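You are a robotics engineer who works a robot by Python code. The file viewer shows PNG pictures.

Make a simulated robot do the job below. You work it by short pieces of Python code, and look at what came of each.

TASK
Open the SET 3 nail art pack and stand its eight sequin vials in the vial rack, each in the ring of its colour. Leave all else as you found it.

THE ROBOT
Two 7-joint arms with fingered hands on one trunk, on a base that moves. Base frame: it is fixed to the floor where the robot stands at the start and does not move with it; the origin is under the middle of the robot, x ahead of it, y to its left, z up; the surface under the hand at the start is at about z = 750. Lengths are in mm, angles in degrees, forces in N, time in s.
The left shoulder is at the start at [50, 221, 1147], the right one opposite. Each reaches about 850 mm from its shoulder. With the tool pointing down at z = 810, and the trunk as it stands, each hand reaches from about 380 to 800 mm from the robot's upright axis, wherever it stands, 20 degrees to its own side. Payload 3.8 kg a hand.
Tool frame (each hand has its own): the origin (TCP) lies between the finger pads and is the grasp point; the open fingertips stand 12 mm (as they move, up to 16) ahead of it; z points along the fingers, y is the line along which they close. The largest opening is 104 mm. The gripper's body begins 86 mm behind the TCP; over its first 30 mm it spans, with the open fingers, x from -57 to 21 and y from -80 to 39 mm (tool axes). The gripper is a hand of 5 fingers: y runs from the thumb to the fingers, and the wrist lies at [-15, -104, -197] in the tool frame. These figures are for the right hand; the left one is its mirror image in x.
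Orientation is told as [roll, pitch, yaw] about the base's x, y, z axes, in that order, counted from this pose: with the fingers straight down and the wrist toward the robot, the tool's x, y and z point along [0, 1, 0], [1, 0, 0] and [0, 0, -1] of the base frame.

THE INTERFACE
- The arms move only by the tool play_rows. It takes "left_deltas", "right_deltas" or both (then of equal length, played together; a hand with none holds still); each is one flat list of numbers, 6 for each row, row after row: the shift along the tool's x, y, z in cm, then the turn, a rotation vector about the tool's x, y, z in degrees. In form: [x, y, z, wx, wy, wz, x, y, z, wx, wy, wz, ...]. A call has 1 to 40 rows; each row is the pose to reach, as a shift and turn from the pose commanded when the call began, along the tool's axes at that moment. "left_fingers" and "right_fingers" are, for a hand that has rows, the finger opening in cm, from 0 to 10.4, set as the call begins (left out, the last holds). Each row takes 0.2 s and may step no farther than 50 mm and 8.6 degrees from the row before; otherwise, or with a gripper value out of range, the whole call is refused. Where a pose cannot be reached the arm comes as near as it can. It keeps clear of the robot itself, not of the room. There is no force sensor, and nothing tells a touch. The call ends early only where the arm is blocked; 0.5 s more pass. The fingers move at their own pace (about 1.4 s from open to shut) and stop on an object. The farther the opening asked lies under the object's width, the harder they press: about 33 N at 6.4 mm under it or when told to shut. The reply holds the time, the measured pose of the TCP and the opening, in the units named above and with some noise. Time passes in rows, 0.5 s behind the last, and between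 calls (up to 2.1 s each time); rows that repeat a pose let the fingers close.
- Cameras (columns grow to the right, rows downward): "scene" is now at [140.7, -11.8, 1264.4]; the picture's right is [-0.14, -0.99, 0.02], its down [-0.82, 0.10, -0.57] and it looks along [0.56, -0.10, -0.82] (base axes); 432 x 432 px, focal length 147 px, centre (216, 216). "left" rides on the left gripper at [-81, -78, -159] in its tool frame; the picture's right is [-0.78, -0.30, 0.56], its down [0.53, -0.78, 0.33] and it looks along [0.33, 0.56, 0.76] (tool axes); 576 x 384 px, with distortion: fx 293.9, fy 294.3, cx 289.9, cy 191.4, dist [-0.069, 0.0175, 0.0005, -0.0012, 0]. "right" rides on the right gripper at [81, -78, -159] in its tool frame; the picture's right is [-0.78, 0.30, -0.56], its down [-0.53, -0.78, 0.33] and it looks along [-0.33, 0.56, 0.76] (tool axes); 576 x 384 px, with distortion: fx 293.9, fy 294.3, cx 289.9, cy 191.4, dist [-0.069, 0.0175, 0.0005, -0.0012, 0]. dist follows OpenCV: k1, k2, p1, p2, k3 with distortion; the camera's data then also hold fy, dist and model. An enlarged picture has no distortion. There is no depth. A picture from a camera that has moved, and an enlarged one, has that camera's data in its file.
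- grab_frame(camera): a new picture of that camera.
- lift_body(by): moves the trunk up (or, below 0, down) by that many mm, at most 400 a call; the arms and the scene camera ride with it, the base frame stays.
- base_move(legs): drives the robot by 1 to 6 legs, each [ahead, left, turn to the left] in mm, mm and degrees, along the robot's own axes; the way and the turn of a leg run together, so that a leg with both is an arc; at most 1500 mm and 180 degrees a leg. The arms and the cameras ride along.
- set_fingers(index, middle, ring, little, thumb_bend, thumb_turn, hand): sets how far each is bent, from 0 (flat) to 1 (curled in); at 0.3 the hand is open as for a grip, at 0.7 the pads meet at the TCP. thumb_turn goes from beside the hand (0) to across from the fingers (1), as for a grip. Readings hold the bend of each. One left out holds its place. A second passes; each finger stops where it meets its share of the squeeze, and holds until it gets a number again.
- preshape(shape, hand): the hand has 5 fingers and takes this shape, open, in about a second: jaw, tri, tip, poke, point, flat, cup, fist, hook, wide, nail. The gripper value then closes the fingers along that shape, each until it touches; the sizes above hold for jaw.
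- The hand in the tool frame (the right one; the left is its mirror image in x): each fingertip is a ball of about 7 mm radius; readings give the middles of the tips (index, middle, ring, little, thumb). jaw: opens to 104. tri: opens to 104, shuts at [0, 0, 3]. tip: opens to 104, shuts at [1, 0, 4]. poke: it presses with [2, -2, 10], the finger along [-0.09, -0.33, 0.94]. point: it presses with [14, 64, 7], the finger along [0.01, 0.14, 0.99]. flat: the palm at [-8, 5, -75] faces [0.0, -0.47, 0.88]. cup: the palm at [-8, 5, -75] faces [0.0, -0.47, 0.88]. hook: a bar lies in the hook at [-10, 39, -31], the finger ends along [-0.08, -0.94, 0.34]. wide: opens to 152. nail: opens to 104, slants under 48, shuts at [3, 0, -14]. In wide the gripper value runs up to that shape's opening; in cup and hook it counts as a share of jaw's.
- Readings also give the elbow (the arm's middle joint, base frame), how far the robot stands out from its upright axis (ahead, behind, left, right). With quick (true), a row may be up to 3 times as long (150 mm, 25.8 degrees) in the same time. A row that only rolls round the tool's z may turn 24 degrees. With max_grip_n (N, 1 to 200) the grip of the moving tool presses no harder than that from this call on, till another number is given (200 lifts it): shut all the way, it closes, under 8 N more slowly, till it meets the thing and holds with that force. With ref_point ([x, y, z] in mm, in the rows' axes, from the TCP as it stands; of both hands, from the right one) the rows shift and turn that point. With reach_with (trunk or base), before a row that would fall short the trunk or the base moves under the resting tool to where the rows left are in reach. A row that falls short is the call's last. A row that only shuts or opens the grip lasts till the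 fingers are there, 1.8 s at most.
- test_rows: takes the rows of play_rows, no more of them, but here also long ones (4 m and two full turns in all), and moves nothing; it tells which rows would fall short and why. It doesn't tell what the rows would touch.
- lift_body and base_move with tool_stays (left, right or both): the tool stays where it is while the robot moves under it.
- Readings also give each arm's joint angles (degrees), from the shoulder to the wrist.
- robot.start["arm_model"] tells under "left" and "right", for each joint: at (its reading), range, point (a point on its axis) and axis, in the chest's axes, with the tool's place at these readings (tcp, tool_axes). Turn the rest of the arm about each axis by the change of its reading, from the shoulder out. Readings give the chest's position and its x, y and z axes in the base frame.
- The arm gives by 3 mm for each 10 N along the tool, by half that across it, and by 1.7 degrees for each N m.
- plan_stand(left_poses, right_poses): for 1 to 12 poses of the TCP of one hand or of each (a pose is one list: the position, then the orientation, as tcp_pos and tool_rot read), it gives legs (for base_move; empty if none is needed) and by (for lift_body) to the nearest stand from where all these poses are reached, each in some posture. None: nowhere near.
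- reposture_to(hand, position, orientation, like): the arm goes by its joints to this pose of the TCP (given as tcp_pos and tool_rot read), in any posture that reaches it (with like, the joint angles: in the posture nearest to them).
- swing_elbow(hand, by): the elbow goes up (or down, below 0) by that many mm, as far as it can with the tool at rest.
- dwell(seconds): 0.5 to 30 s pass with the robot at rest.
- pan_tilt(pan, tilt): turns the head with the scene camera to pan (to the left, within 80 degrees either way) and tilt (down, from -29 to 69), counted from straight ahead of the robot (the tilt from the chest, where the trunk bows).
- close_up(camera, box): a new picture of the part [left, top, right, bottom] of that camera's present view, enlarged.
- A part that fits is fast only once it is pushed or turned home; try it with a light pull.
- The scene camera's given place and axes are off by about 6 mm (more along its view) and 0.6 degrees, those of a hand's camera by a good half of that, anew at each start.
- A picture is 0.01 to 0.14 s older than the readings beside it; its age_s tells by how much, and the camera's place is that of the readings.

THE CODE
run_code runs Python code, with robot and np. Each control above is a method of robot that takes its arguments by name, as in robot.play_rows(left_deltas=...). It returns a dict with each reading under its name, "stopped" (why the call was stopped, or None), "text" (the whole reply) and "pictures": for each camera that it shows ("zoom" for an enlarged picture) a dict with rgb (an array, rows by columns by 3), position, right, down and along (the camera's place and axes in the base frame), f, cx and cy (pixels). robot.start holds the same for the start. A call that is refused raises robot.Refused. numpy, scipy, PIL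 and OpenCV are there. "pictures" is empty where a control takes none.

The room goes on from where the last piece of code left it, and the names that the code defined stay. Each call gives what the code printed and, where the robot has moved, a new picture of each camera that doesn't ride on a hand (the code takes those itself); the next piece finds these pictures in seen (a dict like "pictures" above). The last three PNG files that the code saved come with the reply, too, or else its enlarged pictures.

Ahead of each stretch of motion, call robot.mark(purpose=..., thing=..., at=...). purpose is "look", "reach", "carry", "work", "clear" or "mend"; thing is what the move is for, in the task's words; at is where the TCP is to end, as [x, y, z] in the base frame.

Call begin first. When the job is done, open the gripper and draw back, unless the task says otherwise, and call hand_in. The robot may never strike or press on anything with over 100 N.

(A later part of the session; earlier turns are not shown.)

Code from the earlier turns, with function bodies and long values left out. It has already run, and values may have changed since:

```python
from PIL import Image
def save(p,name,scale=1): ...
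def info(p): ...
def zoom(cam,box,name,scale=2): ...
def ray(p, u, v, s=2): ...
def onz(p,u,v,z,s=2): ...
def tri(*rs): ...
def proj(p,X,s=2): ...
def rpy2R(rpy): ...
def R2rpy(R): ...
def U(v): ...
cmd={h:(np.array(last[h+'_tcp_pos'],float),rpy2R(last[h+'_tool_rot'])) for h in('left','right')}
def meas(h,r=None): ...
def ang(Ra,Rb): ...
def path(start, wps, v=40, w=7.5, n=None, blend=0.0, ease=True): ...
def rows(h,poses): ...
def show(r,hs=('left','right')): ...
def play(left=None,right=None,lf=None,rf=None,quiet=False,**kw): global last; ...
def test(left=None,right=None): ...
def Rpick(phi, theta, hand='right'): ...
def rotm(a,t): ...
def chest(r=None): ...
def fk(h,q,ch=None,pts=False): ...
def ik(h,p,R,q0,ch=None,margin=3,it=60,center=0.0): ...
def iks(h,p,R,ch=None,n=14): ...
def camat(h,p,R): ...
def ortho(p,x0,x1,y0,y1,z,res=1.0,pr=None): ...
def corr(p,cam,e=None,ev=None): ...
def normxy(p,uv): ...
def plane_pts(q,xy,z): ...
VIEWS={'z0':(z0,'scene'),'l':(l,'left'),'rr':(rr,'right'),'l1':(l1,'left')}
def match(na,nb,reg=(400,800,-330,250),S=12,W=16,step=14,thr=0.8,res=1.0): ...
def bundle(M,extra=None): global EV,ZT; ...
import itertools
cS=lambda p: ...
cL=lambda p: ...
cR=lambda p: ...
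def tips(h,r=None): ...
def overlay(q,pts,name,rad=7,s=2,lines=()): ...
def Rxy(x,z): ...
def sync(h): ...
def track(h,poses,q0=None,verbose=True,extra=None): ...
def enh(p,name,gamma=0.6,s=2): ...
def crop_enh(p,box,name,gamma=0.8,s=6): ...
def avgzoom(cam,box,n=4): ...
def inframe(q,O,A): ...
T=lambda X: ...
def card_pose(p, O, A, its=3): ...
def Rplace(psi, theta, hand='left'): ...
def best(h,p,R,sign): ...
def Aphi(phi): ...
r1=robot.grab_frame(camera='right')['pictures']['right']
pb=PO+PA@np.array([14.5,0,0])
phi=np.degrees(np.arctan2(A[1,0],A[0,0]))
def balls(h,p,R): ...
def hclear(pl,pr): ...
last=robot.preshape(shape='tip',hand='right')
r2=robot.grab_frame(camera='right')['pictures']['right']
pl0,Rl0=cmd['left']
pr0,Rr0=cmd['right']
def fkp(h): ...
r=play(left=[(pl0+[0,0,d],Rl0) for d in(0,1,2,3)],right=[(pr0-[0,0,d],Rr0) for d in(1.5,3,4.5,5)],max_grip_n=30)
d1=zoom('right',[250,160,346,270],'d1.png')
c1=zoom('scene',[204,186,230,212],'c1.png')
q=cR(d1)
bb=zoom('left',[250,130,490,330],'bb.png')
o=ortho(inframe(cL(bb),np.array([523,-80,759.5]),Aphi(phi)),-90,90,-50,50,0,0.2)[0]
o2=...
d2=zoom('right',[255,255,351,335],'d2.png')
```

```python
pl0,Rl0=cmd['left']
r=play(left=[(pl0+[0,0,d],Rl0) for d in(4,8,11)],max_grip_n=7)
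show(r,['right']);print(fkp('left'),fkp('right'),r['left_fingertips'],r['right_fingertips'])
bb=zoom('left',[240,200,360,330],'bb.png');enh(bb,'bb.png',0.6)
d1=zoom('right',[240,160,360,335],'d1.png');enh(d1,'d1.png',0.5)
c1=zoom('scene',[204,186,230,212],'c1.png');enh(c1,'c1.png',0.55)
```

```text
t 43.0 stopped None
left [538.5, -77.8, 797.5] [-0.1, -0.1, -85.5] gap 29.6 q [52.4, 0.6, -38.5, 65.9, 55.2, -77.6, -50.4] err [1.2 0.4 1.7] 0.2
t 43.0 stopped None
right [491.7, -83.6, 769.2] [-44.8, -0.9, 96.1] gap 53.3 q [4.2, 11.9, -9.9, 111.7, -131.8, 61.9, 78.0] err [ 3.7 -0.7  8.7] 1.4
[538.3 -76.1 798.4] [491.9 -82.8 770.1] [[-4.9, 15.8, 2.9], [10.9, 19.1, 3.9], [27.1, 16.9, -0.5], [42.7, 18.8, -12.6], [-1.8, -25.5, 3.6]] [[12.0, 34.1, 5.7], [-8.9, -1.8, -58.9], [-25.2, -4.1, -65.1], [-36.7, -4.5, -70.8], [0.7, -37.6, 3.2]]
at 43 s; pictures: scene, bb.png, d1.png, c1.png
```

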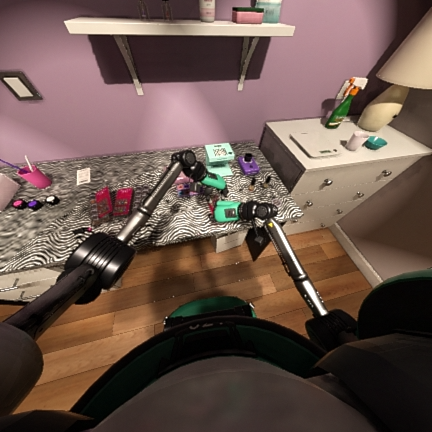

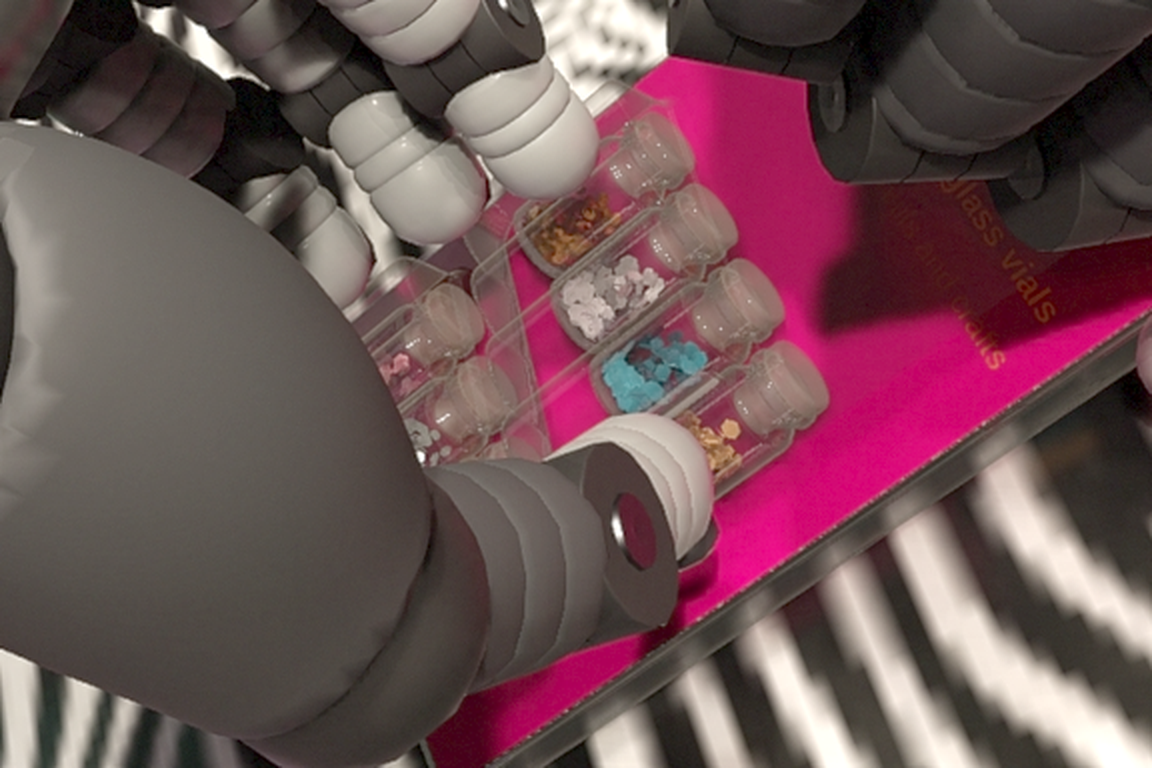

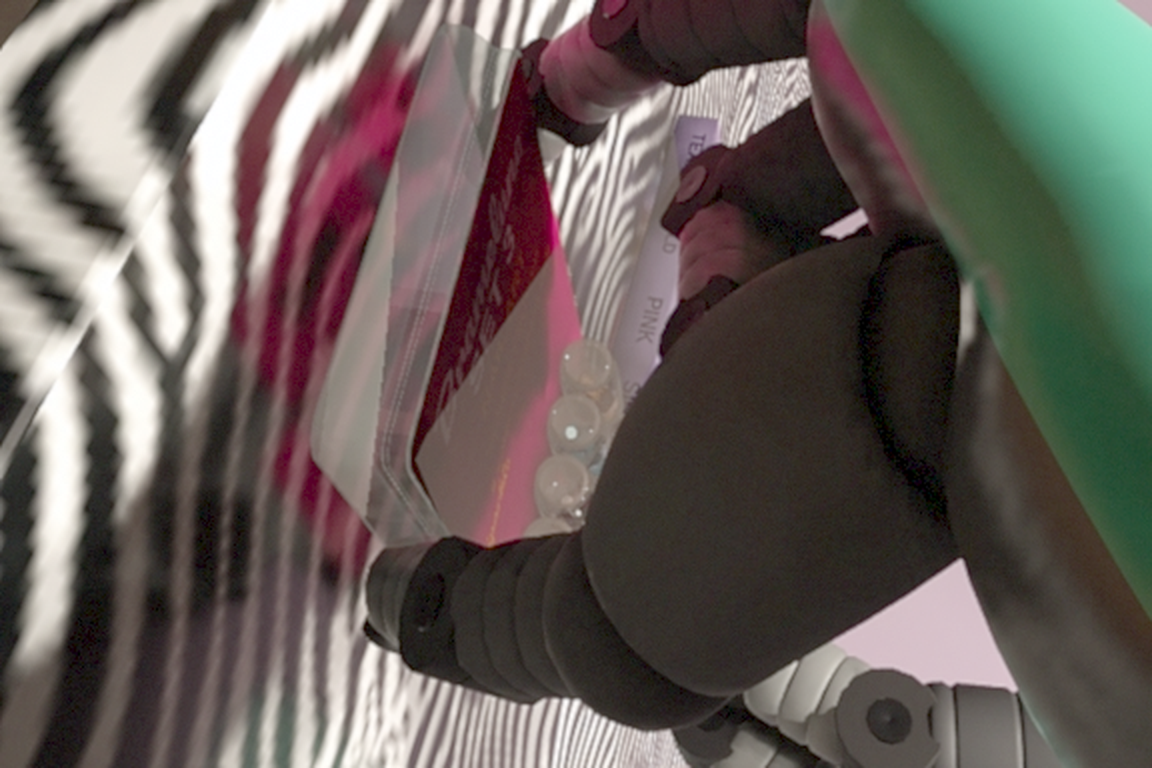

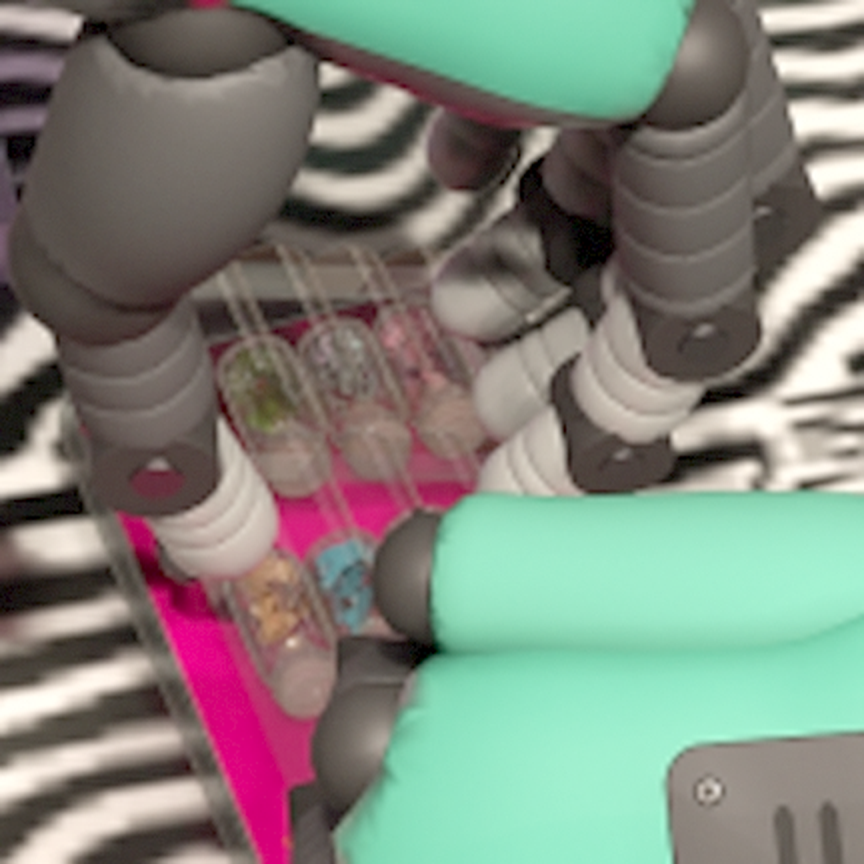

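```python
print(last['text'])
bb=zoom('left',[250,130,500,330],'bb.png');enh(bb,'bb.png',0.6)
d1=zoom('right',[255,140,365,250],'d1.png');enh(d1,'d1.png',0.45)
c1=zoom('scene',[195,178,245,228],'c1.png');enh(c1,'c1.png',0.6)
```

```text
clock: 43.0
left_tcp_pos: [538.5, -77.8, 797.5]
left_tool_rot: [-0.1, -0.1, -85.5]
left_finger_gap: 29.6
left_shape: jaw
left_bend: [0.64, 0.61, 0.63, 0.63, 0.56, 1.0]
left_fingertips: [[-4.9, 15.8, 2.9], [10.9, 19.1, 3.9], [27.1, 16.9, -0.5], [42.7, 18.8, -12.6], [-1.8, -25.5, 3.6]]
left_joint angles: [52.4, 0.6, -38.5, 65.9, 55.2, -77.6, -50.4]
left_elbow: [269.0, 205.7, 952.6]
right_tcp_pos: [491.7, -83.6, 769.2]
right_tool_rot: [-44.8, -0.9, 96.1]
right_finger_gap: 53.3
right_shape: tip
right_bend: [0.49, 1.0, 1.0, 1.0, 0.53, 1.0]
right_fingertips: [[12.0, 34.1, 5.7], [-8.9, -1.8, -58.9], [-25.2, -4.1, -65.1], [-36.7, -4.5, -70.8], [0.7, -37.6, 3.2]]
right_joint angles: [4.2, 11.9, -9.9, 111.7, -131.8, 61.9, 78.0]
right_elbow: [62.1, -276.5, 860.1]
left joints allow a turn about the tool's z of: [30.0, -110.0]
trunk travel left (down, up): [-225.0, 231.0]
robot x, y, heading: [1.0, -0.2, 0.3]
stands out: [602.0, 316.0, 295.0, 336.0]
chest position: [10.5, 1.0, 1152.6]
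chest axes: [[0.9901, 0.0002, -0.1403], [-0.0002, 1.0, -0.0002], [0.1403, 0.0002, 0.9901]]
head pan, tilt: [-8.1, 47.5]
at 43 s; pictures: bb.png, d1.png, c1.png
```

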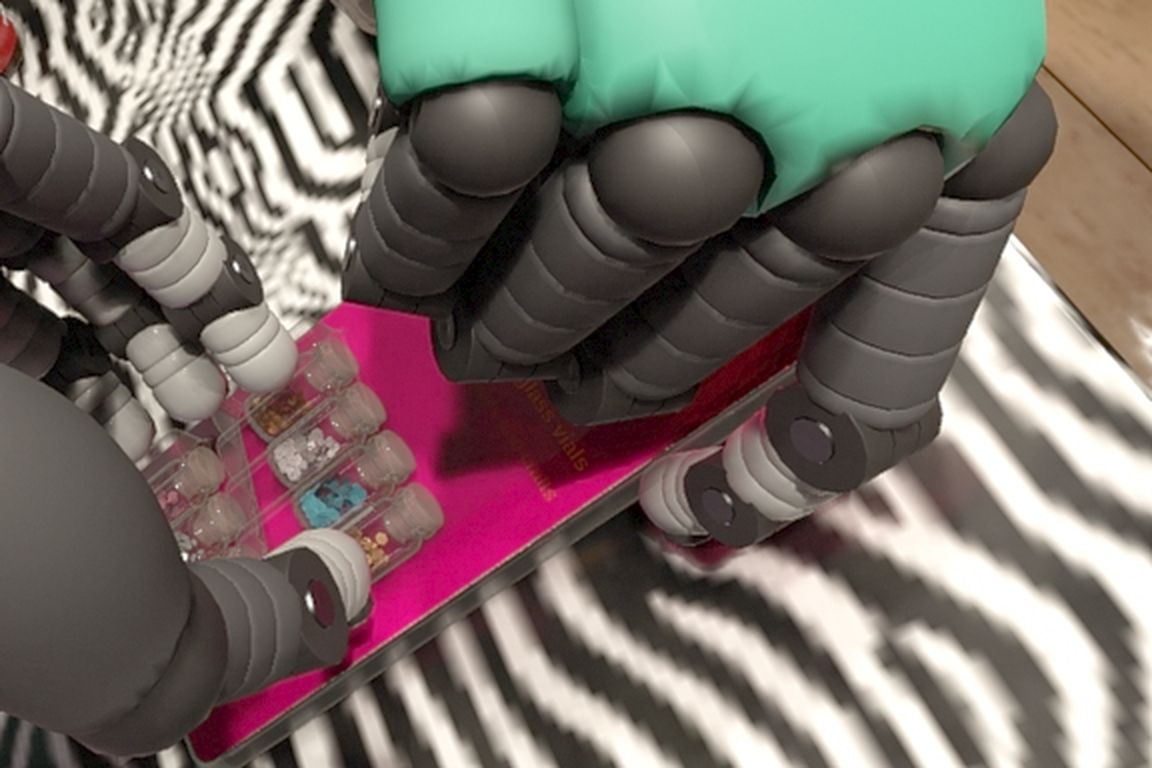

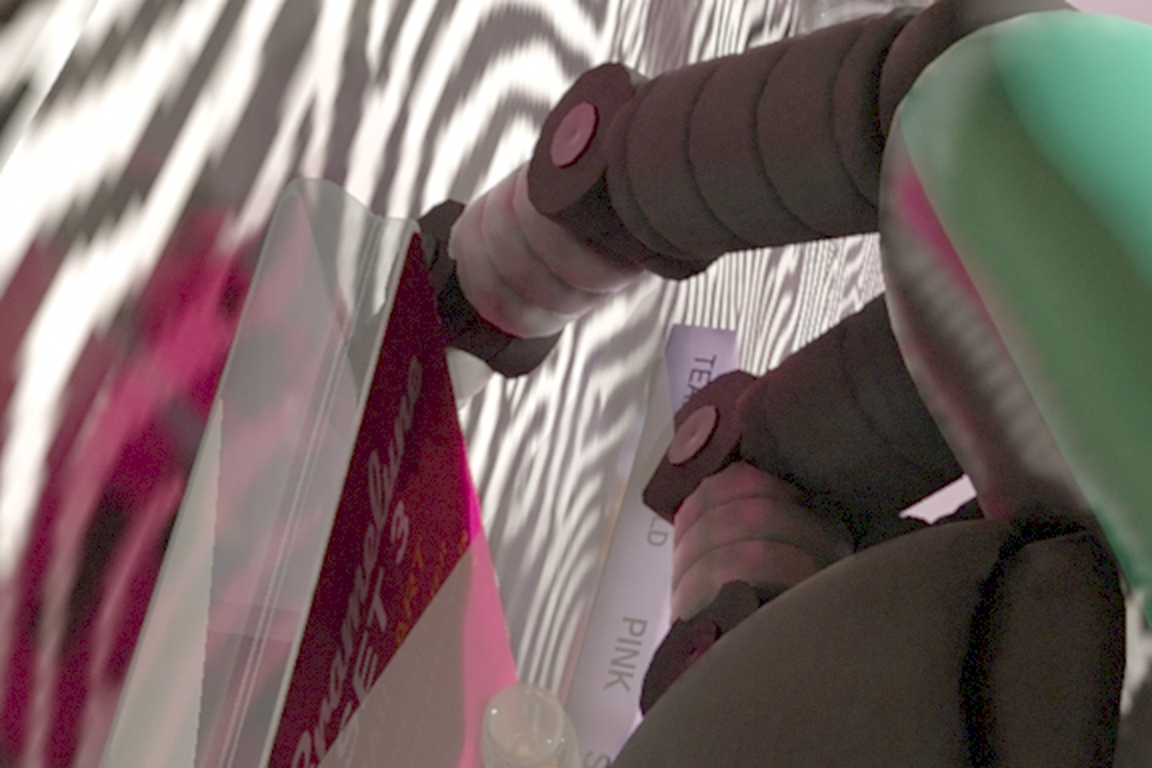

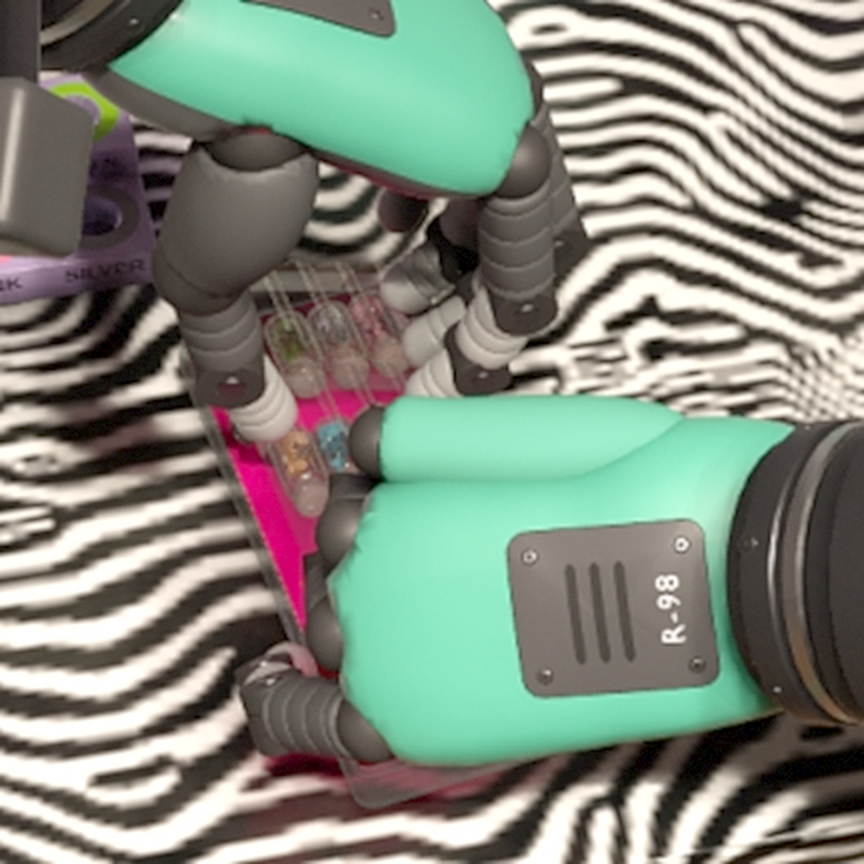

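```python
robot.mark(purpose='mend',thing='tray of the SET 3 pack',at=cmd['right'][0].round().tolist())
pr0,Rr0=cmd['right']
r=play(right=[(pr0+[0,0,1],Rr0),(pr0+[0,0,1.5],Rr0)],rf=57,max_grip_n=6)
show(r,['left']);print(fkp('left'),fkp('right'),r['left_fingertips'],r['right_fingertips'])
bb=zoom('left',[250,130,500,330],'bb.png');enh(bb,'bb.png',0.6)
d1=zoom('right',[240,150,360,335],'d1.png');enh(d1,'d1.png',0.5)
c1=zoom('scene',[195,178,245,228],'c1.png');enh(c1,'c1.png',0.6)
```

```text
t 44.2 stopped None
right [489.9, -82.1, 763.1] [-44.1, -0.1, 96.7] gap 59.9 q [4.3, 12.1, -10.4, 111.4, -132.3, 62.6, 78.1] err [1.9 0.8 1.1] 0.1
t 44.2 stopped None
left [538.6, -77.9, 796.5] [0.0, 0.2, -85.6] gap 25.6 q [52.4, 0.4, -38.8, 65.8, 54.9, -77.6, -50.4] err [1.3 0.3 0.7] 0.2
[538.1 -78.7 795.2] [489.7 -83.  763.3] [[-5.9, 18.8, 4.0], [11.0, 19.6, 4.0], [26.7, 17.4, 0.2], [42.9, 16.9, -12.0], [-0.3, -21.6, 3.1]] [[1.1, 34.2, 3.8], [-8.7, -3.8, -51.5], [-24.6, -7.1, -60.2], [-36.7, -7.3, -66.8], [0.6, -40.0, 2.8]]
at 46 s; pictures: scene, bb.png, d1.png, c1.png
```

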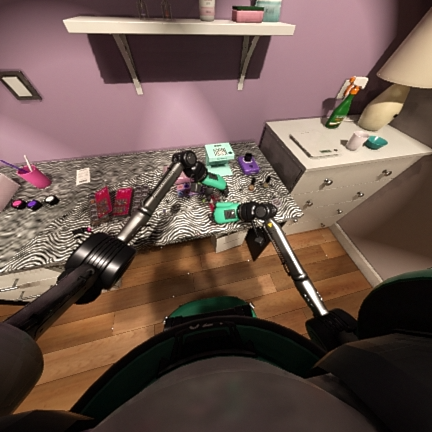

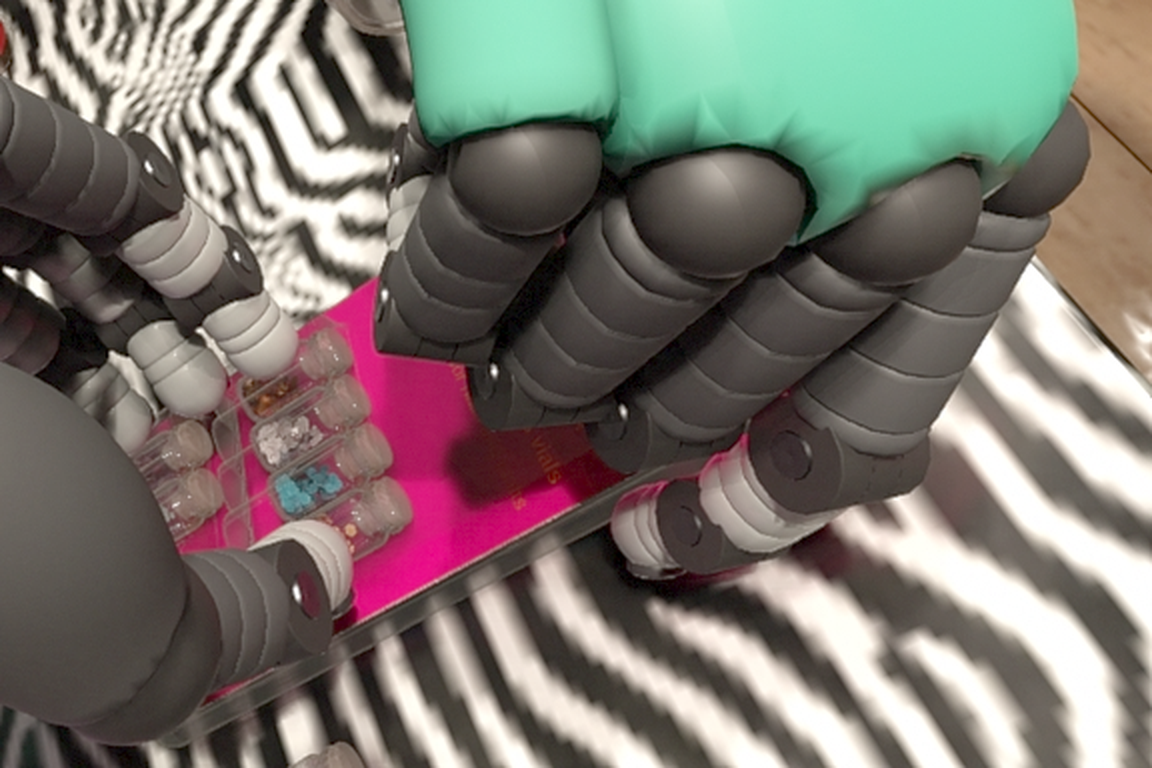

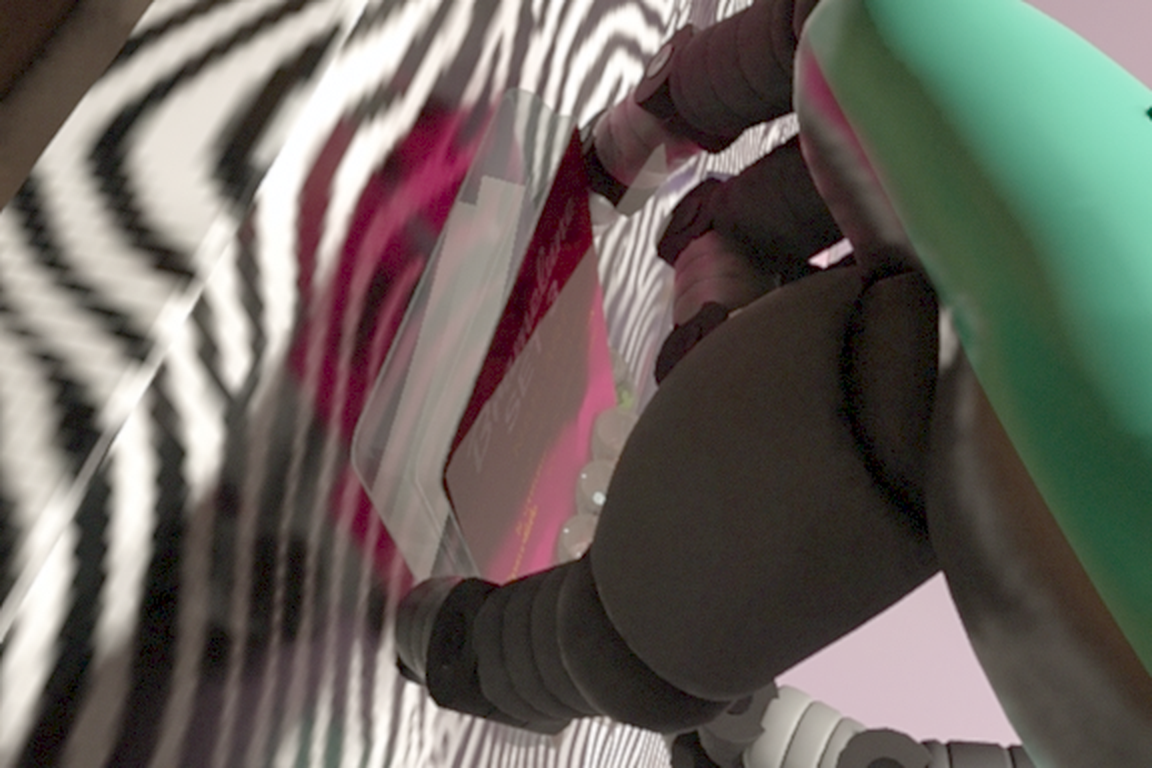

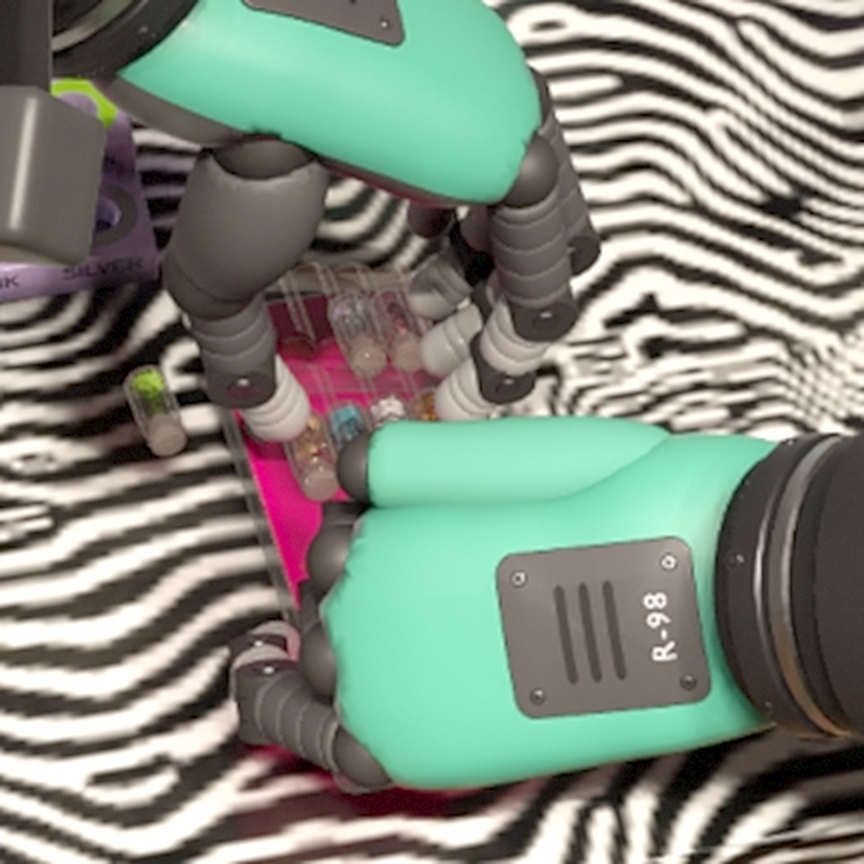

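```python
c1=zoom('scene',[120,150,240,270],'c1.png')
l3=robot.grab_frame(camera='left')['pictures']['left'];save(l3,'l3.png',2)
r3=robot.grab_frame(camera='right')['pictures']['right'];save(r3,'r3.png',2)
```

```text
at 46 s; pictures: c1.png, l3.png, r3.png
```

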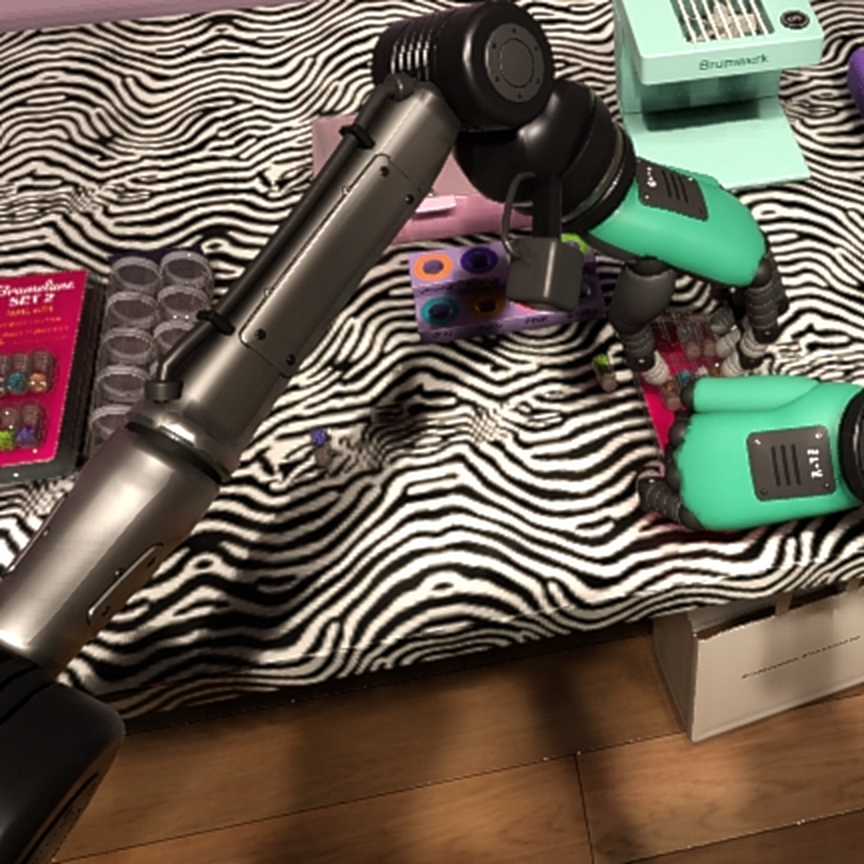

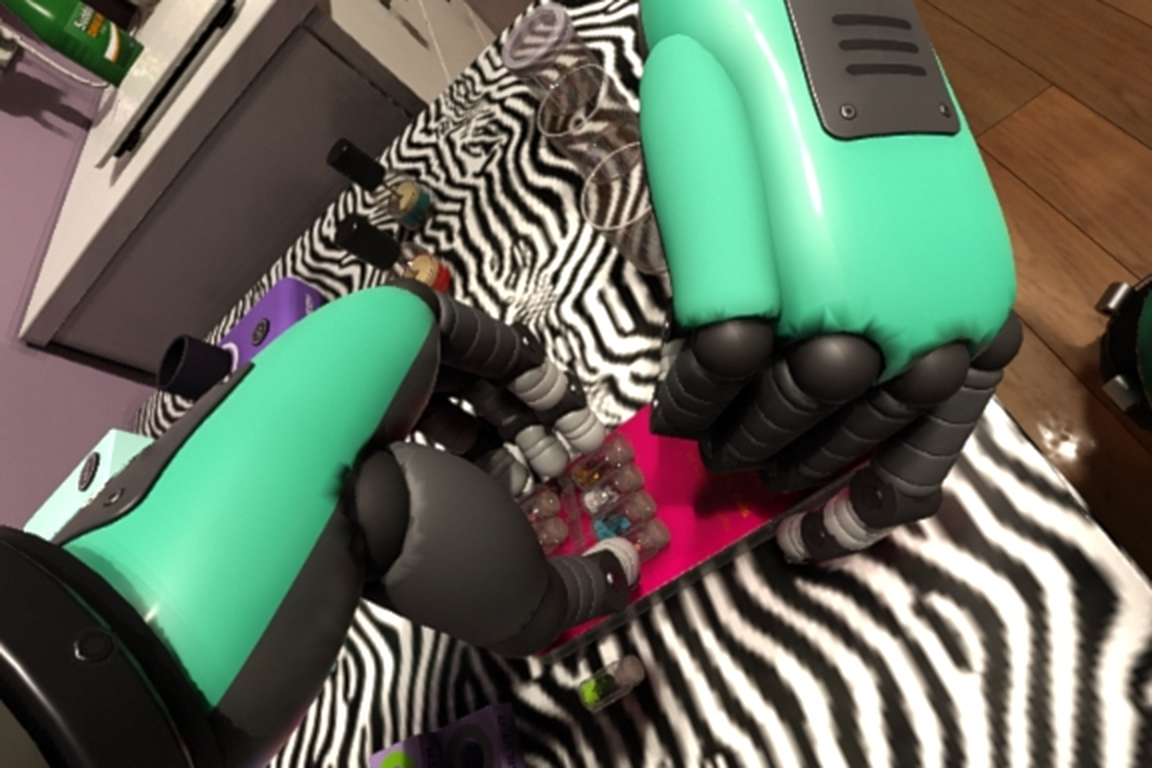

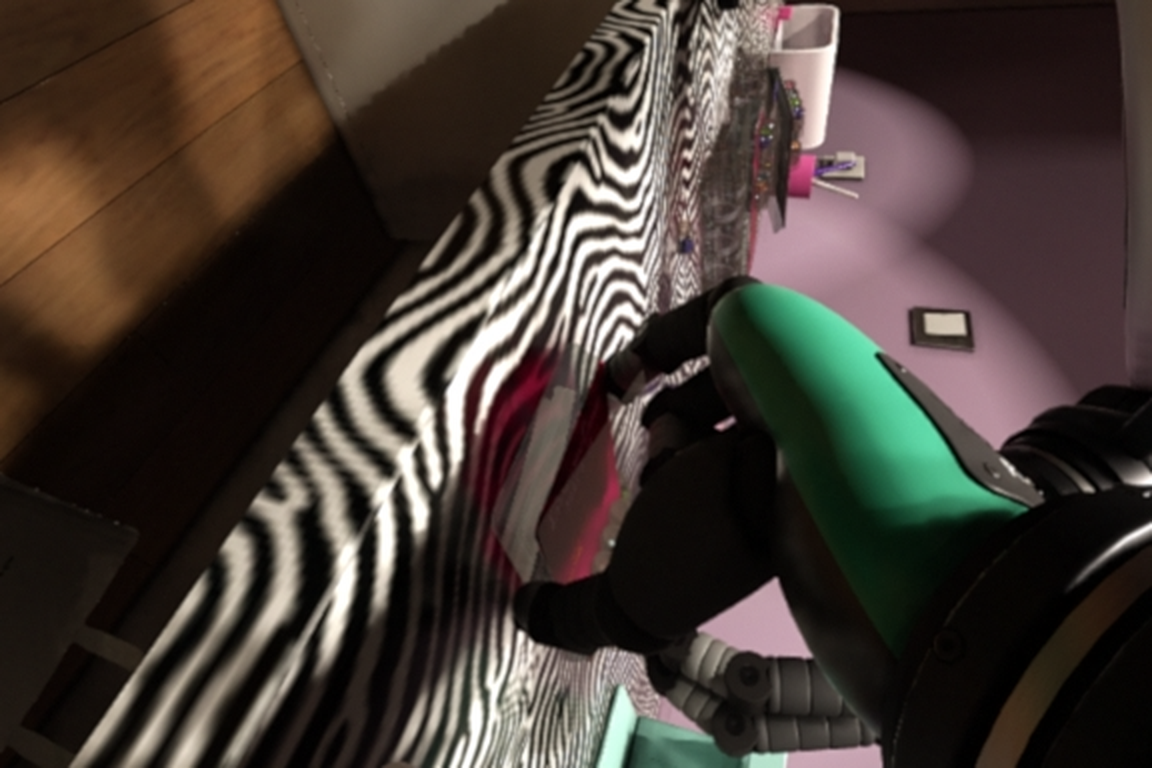

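```python
d1=zoom('right',[255,160,355,280],'d1.png');enh(d1,'d1.png',0.5)
bb=zoom('left',[245,205,365,335],'bb.png');enh(bb,'bb.png',0.6)
c1=zoom('scene',[202,186,230,214],'c1.png');enh(c1,'c1.png',0.6)
```

```text
at 46 s; pictures: d1.png, bb.png, c1.png
```

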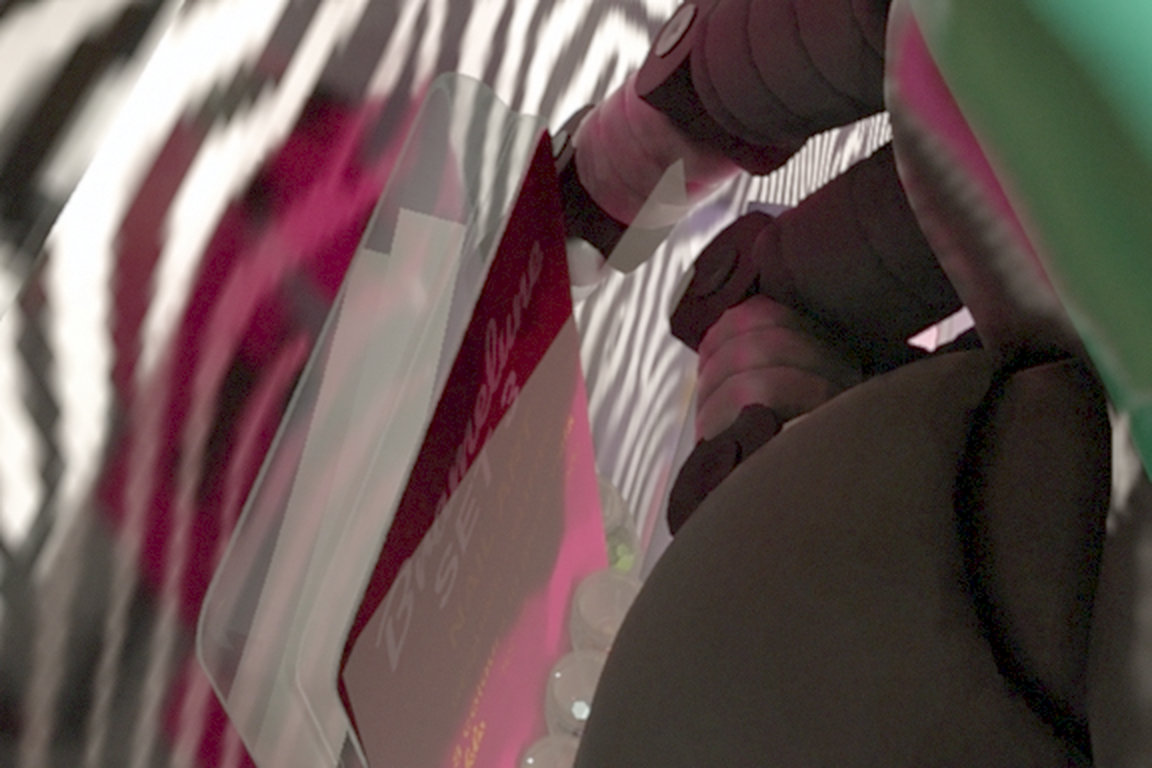

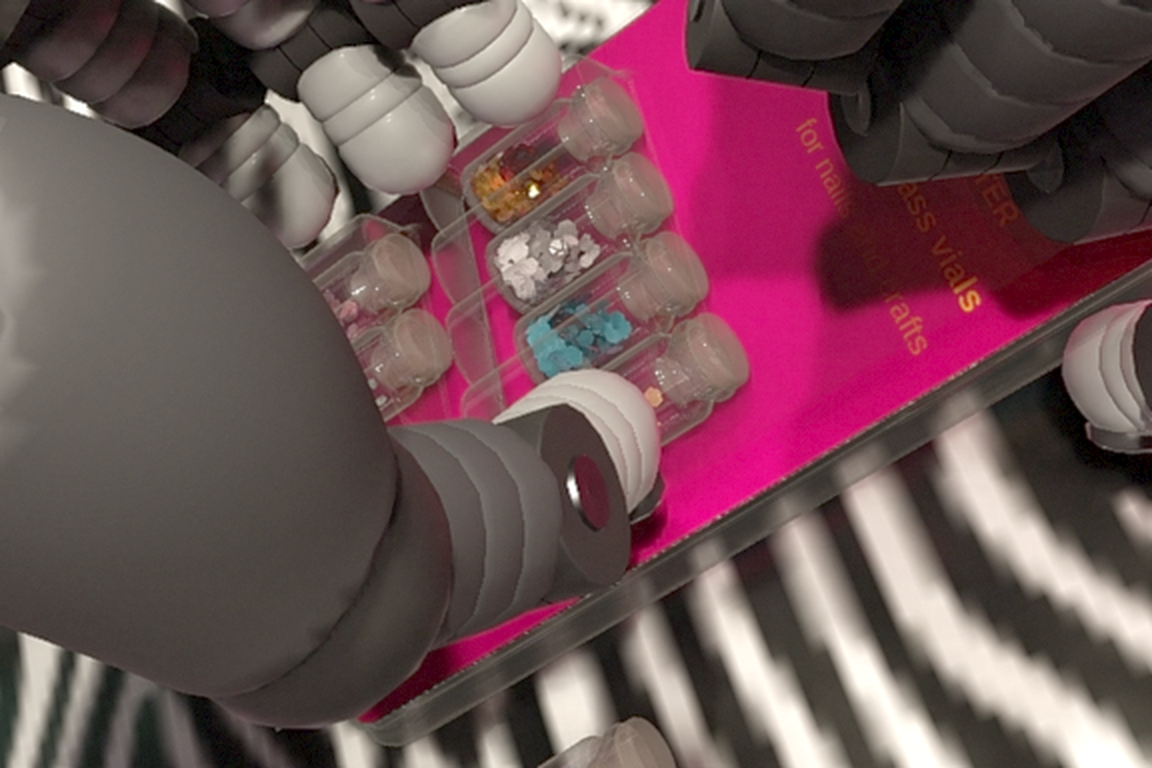

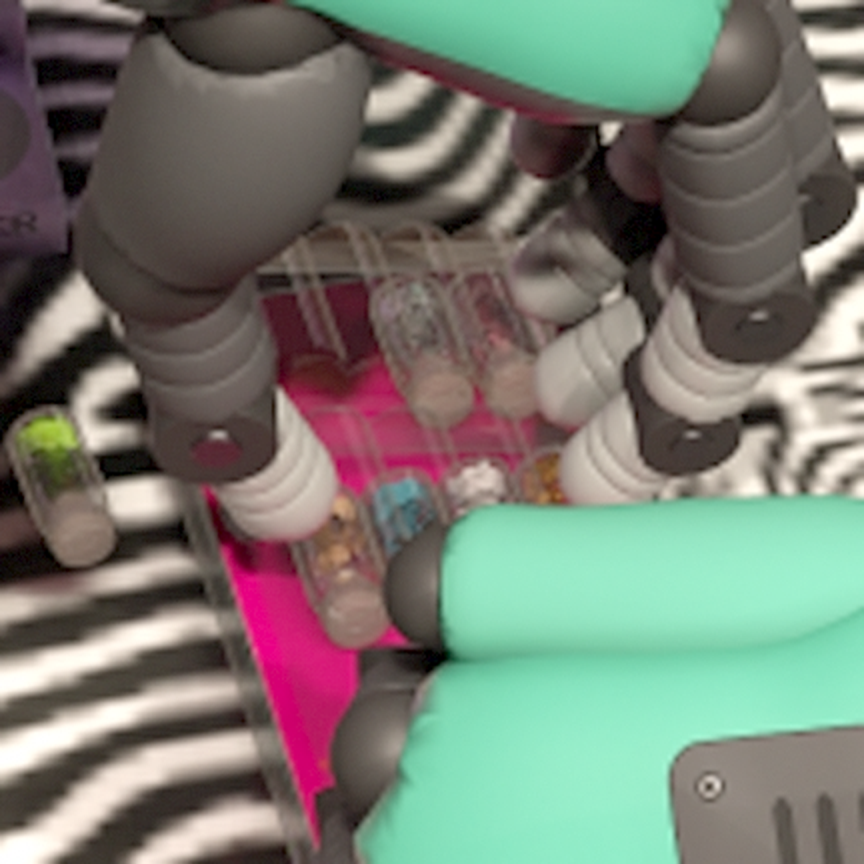

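```python
VIEWS['r2']=(r2,'right');VIEWS['r1']=(r1,'right');VIEWS['l3']=(l3,'left')
M=[m for m in(match(a,b,S=6) for a,b in itertools.combinations(VIEWS,2)) if m and len(m[2])>=4];bundle(M)
M=[m for m in(match(a,b,S=3) for a,b in itertools.combinations(VIEWS,2)) if m and len(m[2])>=4];bundle(M)
q=cR(d1)
for z in(758,759.5,761,763,765):
    a,b=onz(q,547,130,z),onz(q,339,682,z);print(z,a.round(1),b.round(1),np.linalg.norm(a-b).round(1))
print('FL card',tri(ray(cL(bb),360,720),ray(cS(c1),150,320)))
for uv in[(360,720),(700,530),(1150,270)]: print(onz(cL(bb),*uv,759).round(1))
for uv in[(215,520),(315,845)]: print(onz(cS(c1),*uv,759).round(1))
```

```text
ZT 748.74 +- 0.54 {'scene': [-3.29, -2.43, -2.48, -0.34, 0.38, -0.1], 'left': [2.19, -0.66, 3.23, -0.13, -0.24, 0.32], 'right': [-0.09, 0.55, -4.88, -0.06, -0.32, -0.03]}
[('z0', 'l', 162, 0.09), ('z0', 'rr', 176, 0.14), ('z0', 'l1', 142, 0.13), ('z0', 'l2', 17, 0.19), ('z0', 'r2', 42, 0.26), ('z0', 'r1', 157, 0.21), ('z0', 'l3', 36, 0.13), ('l', 'rr', 26, 0.58), ('l', 'l1', 7, 0.26), ('l', 'r2', 19, 0.22), ('l', 'r1', 48, 0.29), ('l', 'l3', 4, 0.29), ('rr', 'l1', 125, 0.18), ('rr', 'l2', 25, 0.16), ('rr', 'r2', 13, 0.28), ('rr', 'r1', 114, 0.24), ('rr', 'l3', 35, 0.15), ('l1', 'l2', 20, 0.24), ('l1', 'r2', 12, 0.2), ('l1', 'r1', 83, 0.23), ('l1', 'l3', 30, 0.22), ('l2', 'r1', 9, 0.31), ('r2', 'r1', 30, 0.27), ('r2', 'l3', 10, 0.27), ('r1', 'l3', 24, 0.09)]
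sd [0.76 0.65 1.14 0.07 0.08 0.08 0.49 0.36 0.56 0.06 0.04 0.05 0.58 0.39
 0.69 0.07 0.05 0.05]
ZT 748.64 +- 0.54 {'scene': [-3.14, -2.27, -2.71, -0.32, 0.36, -0.1], 'left': [2.07, -0.63, 3.18, -0.13, -0.23, 0.33], 'right': [-0.04, 1.05, -4.89, 0.0, -0.33, 0.0]}
[('z0', 'l', 162, 0.1), ('z0', 'rr', 177, 0.13), ('z0', 'l1', 139, 0.12), ('z0', 'l2', 16, 0.18), ('z0', 'r2', 38, 0.19), ('z0', 'r1', 151, 0.14), ('z0', 'l3', 36, 0.15), ('l', 'rr', 22, 0.21), ('l', 'l1', 9, 0.25), ('l', 'r2', 17, 0.16), ('l', 'r1', 46, 0.16), ('l', 'l3', 6, 0.22), ('rr', 'l1', 118, 0.15), ('rr', 'l2', 26, 0.16), ('rr', 'r2', 8, 0.13), ('rr', 'r1', 74, 0.19), ('rr', 'l3', 35, 0.14), ('l1', 'l2', 24, 0.23), ('l1', 'r2', 13, 0.22), ('l1', 'r1', 76, 0.21), ('l1', 'l3', 26, 0.23), ('l2', 'r2', 4, 0.31), ('l2', 'r1', 7, 0.27), ('r2', 'r1', 35, 0.14), ('r2', 'l3', 11, 0.14), ('r1', 'l3', 28, 0.16)]
sd [0.74 0.64 1.13 0.07 0.08 0.08 0.48 0.36 0.56 0.06 0.04 0.05 0.57 0.38
 0.69 0.07 0.05 0.05]
758 [476.9 -34.8 758. ] [ 484.2 -106.3  758. ] 71.9
759.5 [473.4 -38.3 759.5] [ 480.5 -108.1  759.5] 70.2
761 [469.9 -41.8 761. ] [ 476.8 -110.   761. ] 68.5
763 [465.2 -46.5 763. ] [ 471.9 -112.4  763. ] 66.3
765 [460.5 -51.2 765. ] [ 467.  -114.9  765. ] 64.0
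FL card (array([599.2, -44.6, 754. ]), [0.1, 0.1])
[595.5 -43.8 759. ]
[541.3 -49.7 759. ]
[481.1 -57.1 759. ]
[555.4 -49.4 759. ]
[496.8 -56.5 759. ]
at 46 s; pictures: none, as the robot has not moved
```

```python
robot.mark(purpose='clear',thing='tray of the SET 3 pack',at=[489,-77,760])
pl0,Rl0=cmd['left'];pr0,Rr0=cmd['right']
r=play(left=[(pl0+[0,0,d],Rl0) for d in(4,10,16,20)],right=[(pr0+np.array([0,5,-4.5])*f,Rr0) for f in(0,0.2,0.6,1)],lf=80)
print(r['right_fingertips'])
bb=zoom('left',[250,130,500,350],'bb.png');enh(bb,'bb.png',0.6)
d1=zoom('right',[240,150,360,335],'d1.png');enh(d1,'d1.png',0.5)
c1=zoom('scene',[195,178,245,228],'c1.png');enh(c1,'c1.png',0.6)
```

```text
t 46.9 stopped None
left [537.7, -79.4, 814.9] [0.0, 0.2, -85.6] gap 78.2 q [53.6, 0.4, -38.4, 67.5, 55.1, -79.6, -48.5] err [ 0.4 -1.2 -0.9] 0.2
right [488.6, -78.2, 762.1] [-44.1, -0.1, 96.7] gap 59.9 q [4.2, 11.8, -10.9, 111.1, -132.7, 62.0, 77.9] err [ 0.6 -0.3  4.6] 0.1
[[1.1, 34.6, 3.8], [-9.1, -2.2, -59.8], [-25.5, -4.3, -66.1], [-36.5, -5.2, -69.7], [-4.3, -39.4, 3.1]]
at 47 s; pictures: scene, bb.png, d1.png, c1.png
```

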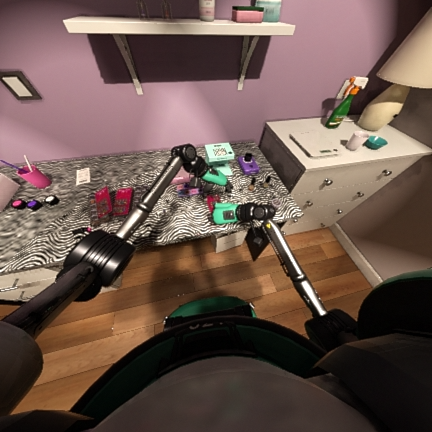

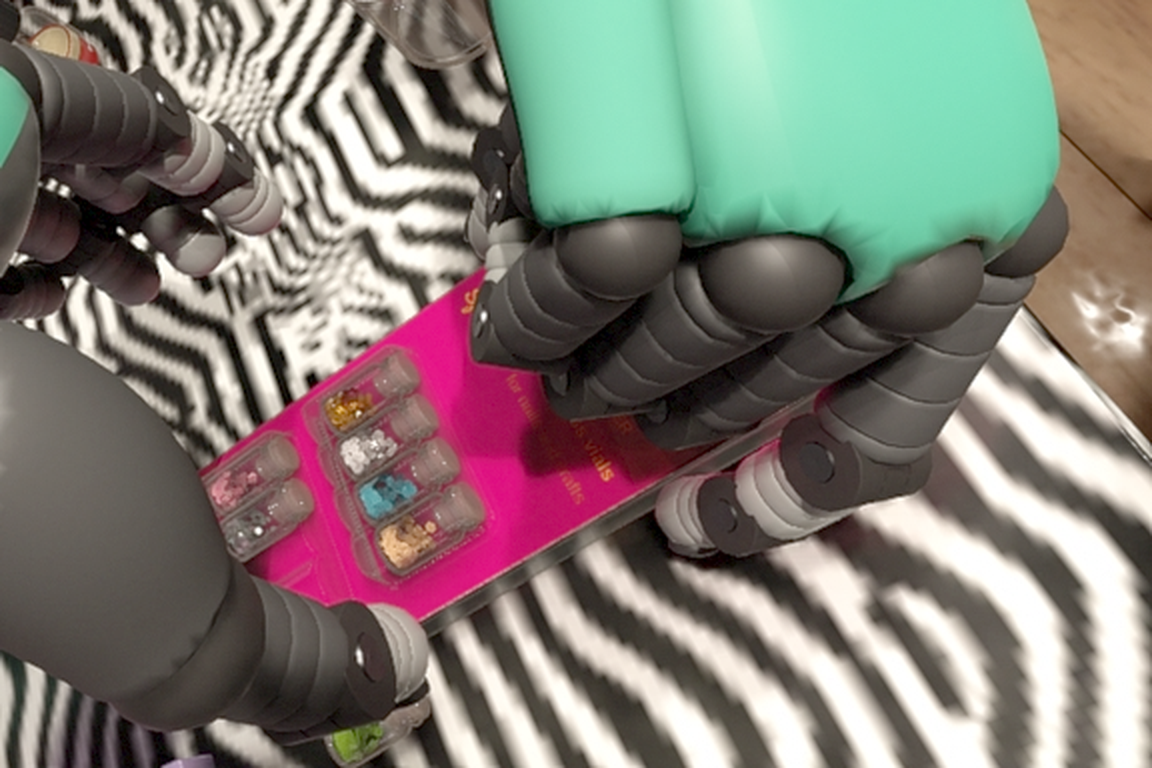

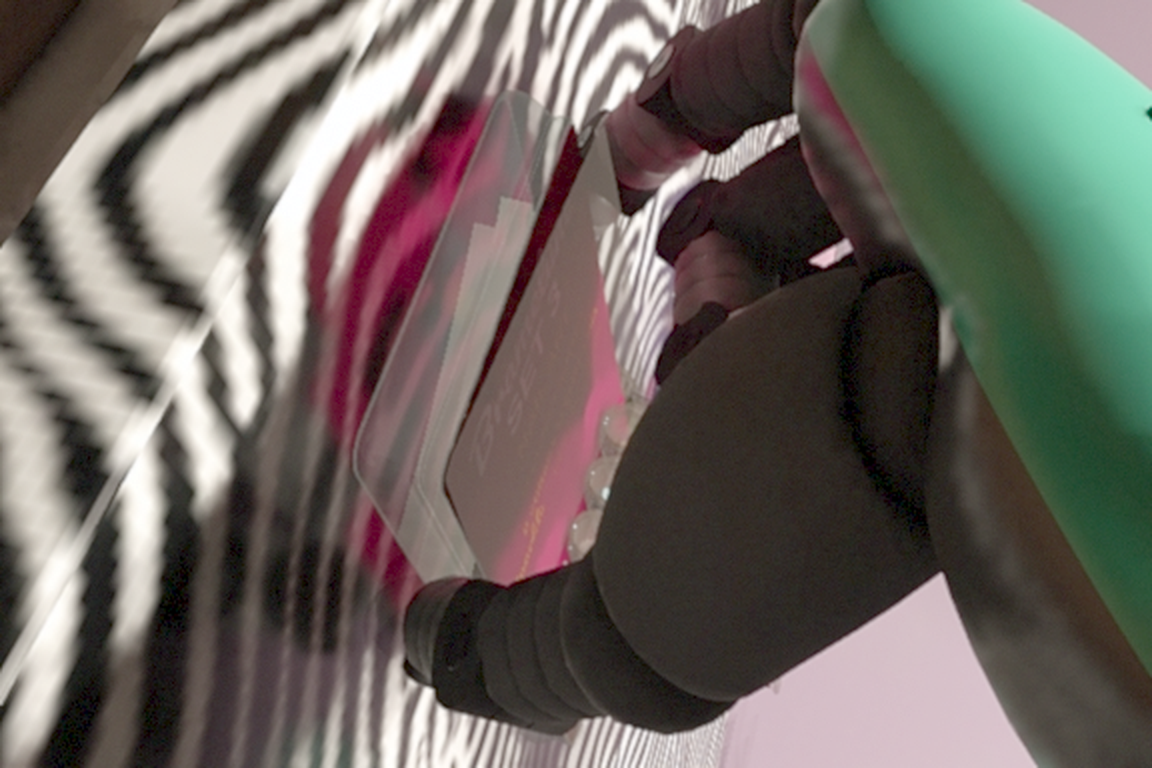

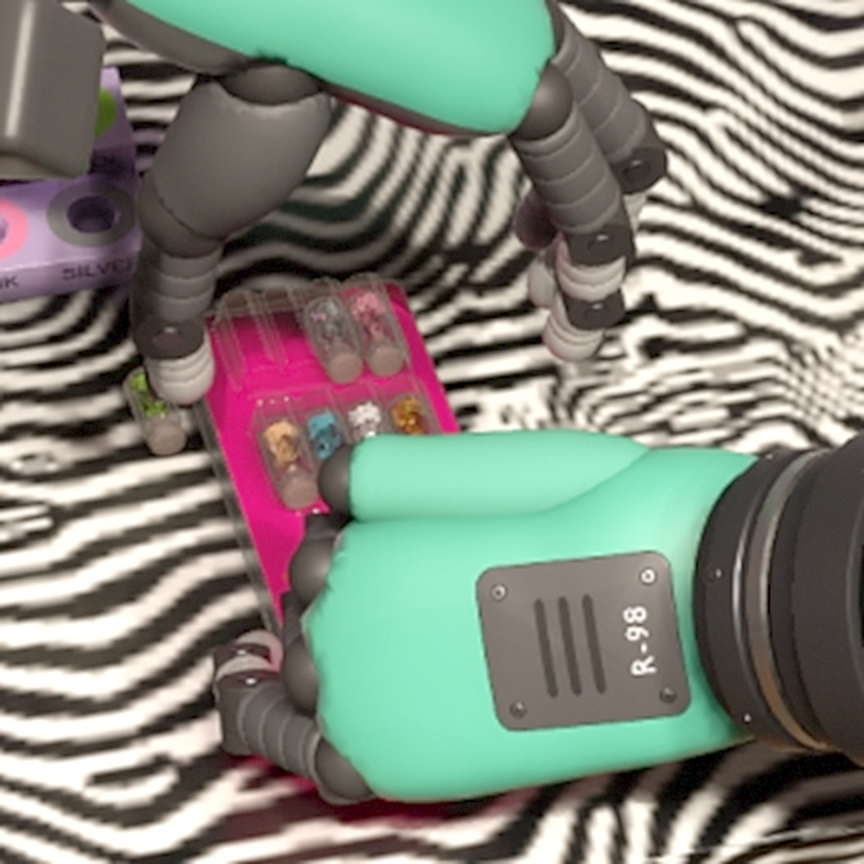

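```python
robot.mark(purpose='clear',thing='tray of the SET 3 pack',at=[410,-112,815])
pr0,Rr0=cmd['right'];pm=meas('right')[0]
r=play(right=[(pr0+[0,0,3],Rr0),(pr0+[0,0,5],Rr0)],rf=82,max_grip_n=10)
pw=np.array([410,-112,815.])
P=path(cmd['right'],[(pr0+[-22,-3,32],Rr0),(pw,Rr0)],v=30,blend=1)
r=play(right=P)
bb=zoom('left',[250,130,500,350],'bb.png');enh(bb,'bb.png',0.7)
d1=zoom('right',[200,170,330,320],'d1.png');enh(d1,'d1.png',0.5)
c1=zoom('scene',[195,182,239,226],'c1.png');enh(c1,'c1.png',0.7)
```

```text
t 48.5 stopped None
right [489.0, -78.6, 764.3] [-44.0, -0.1, 96.7] gap 81.2 q [4.3, 11.8, -10.9, 111.6, -133.0, 62.5, 78.4] err [ 1.  -0.7  1.8] 0.1
t 50.0 stopped None
right [406.7, -112.1, 814.3] [-44.1, 0.1, 96.8] gap 81.2 q [-10.7, 17.3, -3.4, 132.8, -129.8, 67.4, 82.6] err [-3.3 -0.1 -0.7] 0.2
at 50 s; pictures: scene, bb.png, d1.png, c1.png
```

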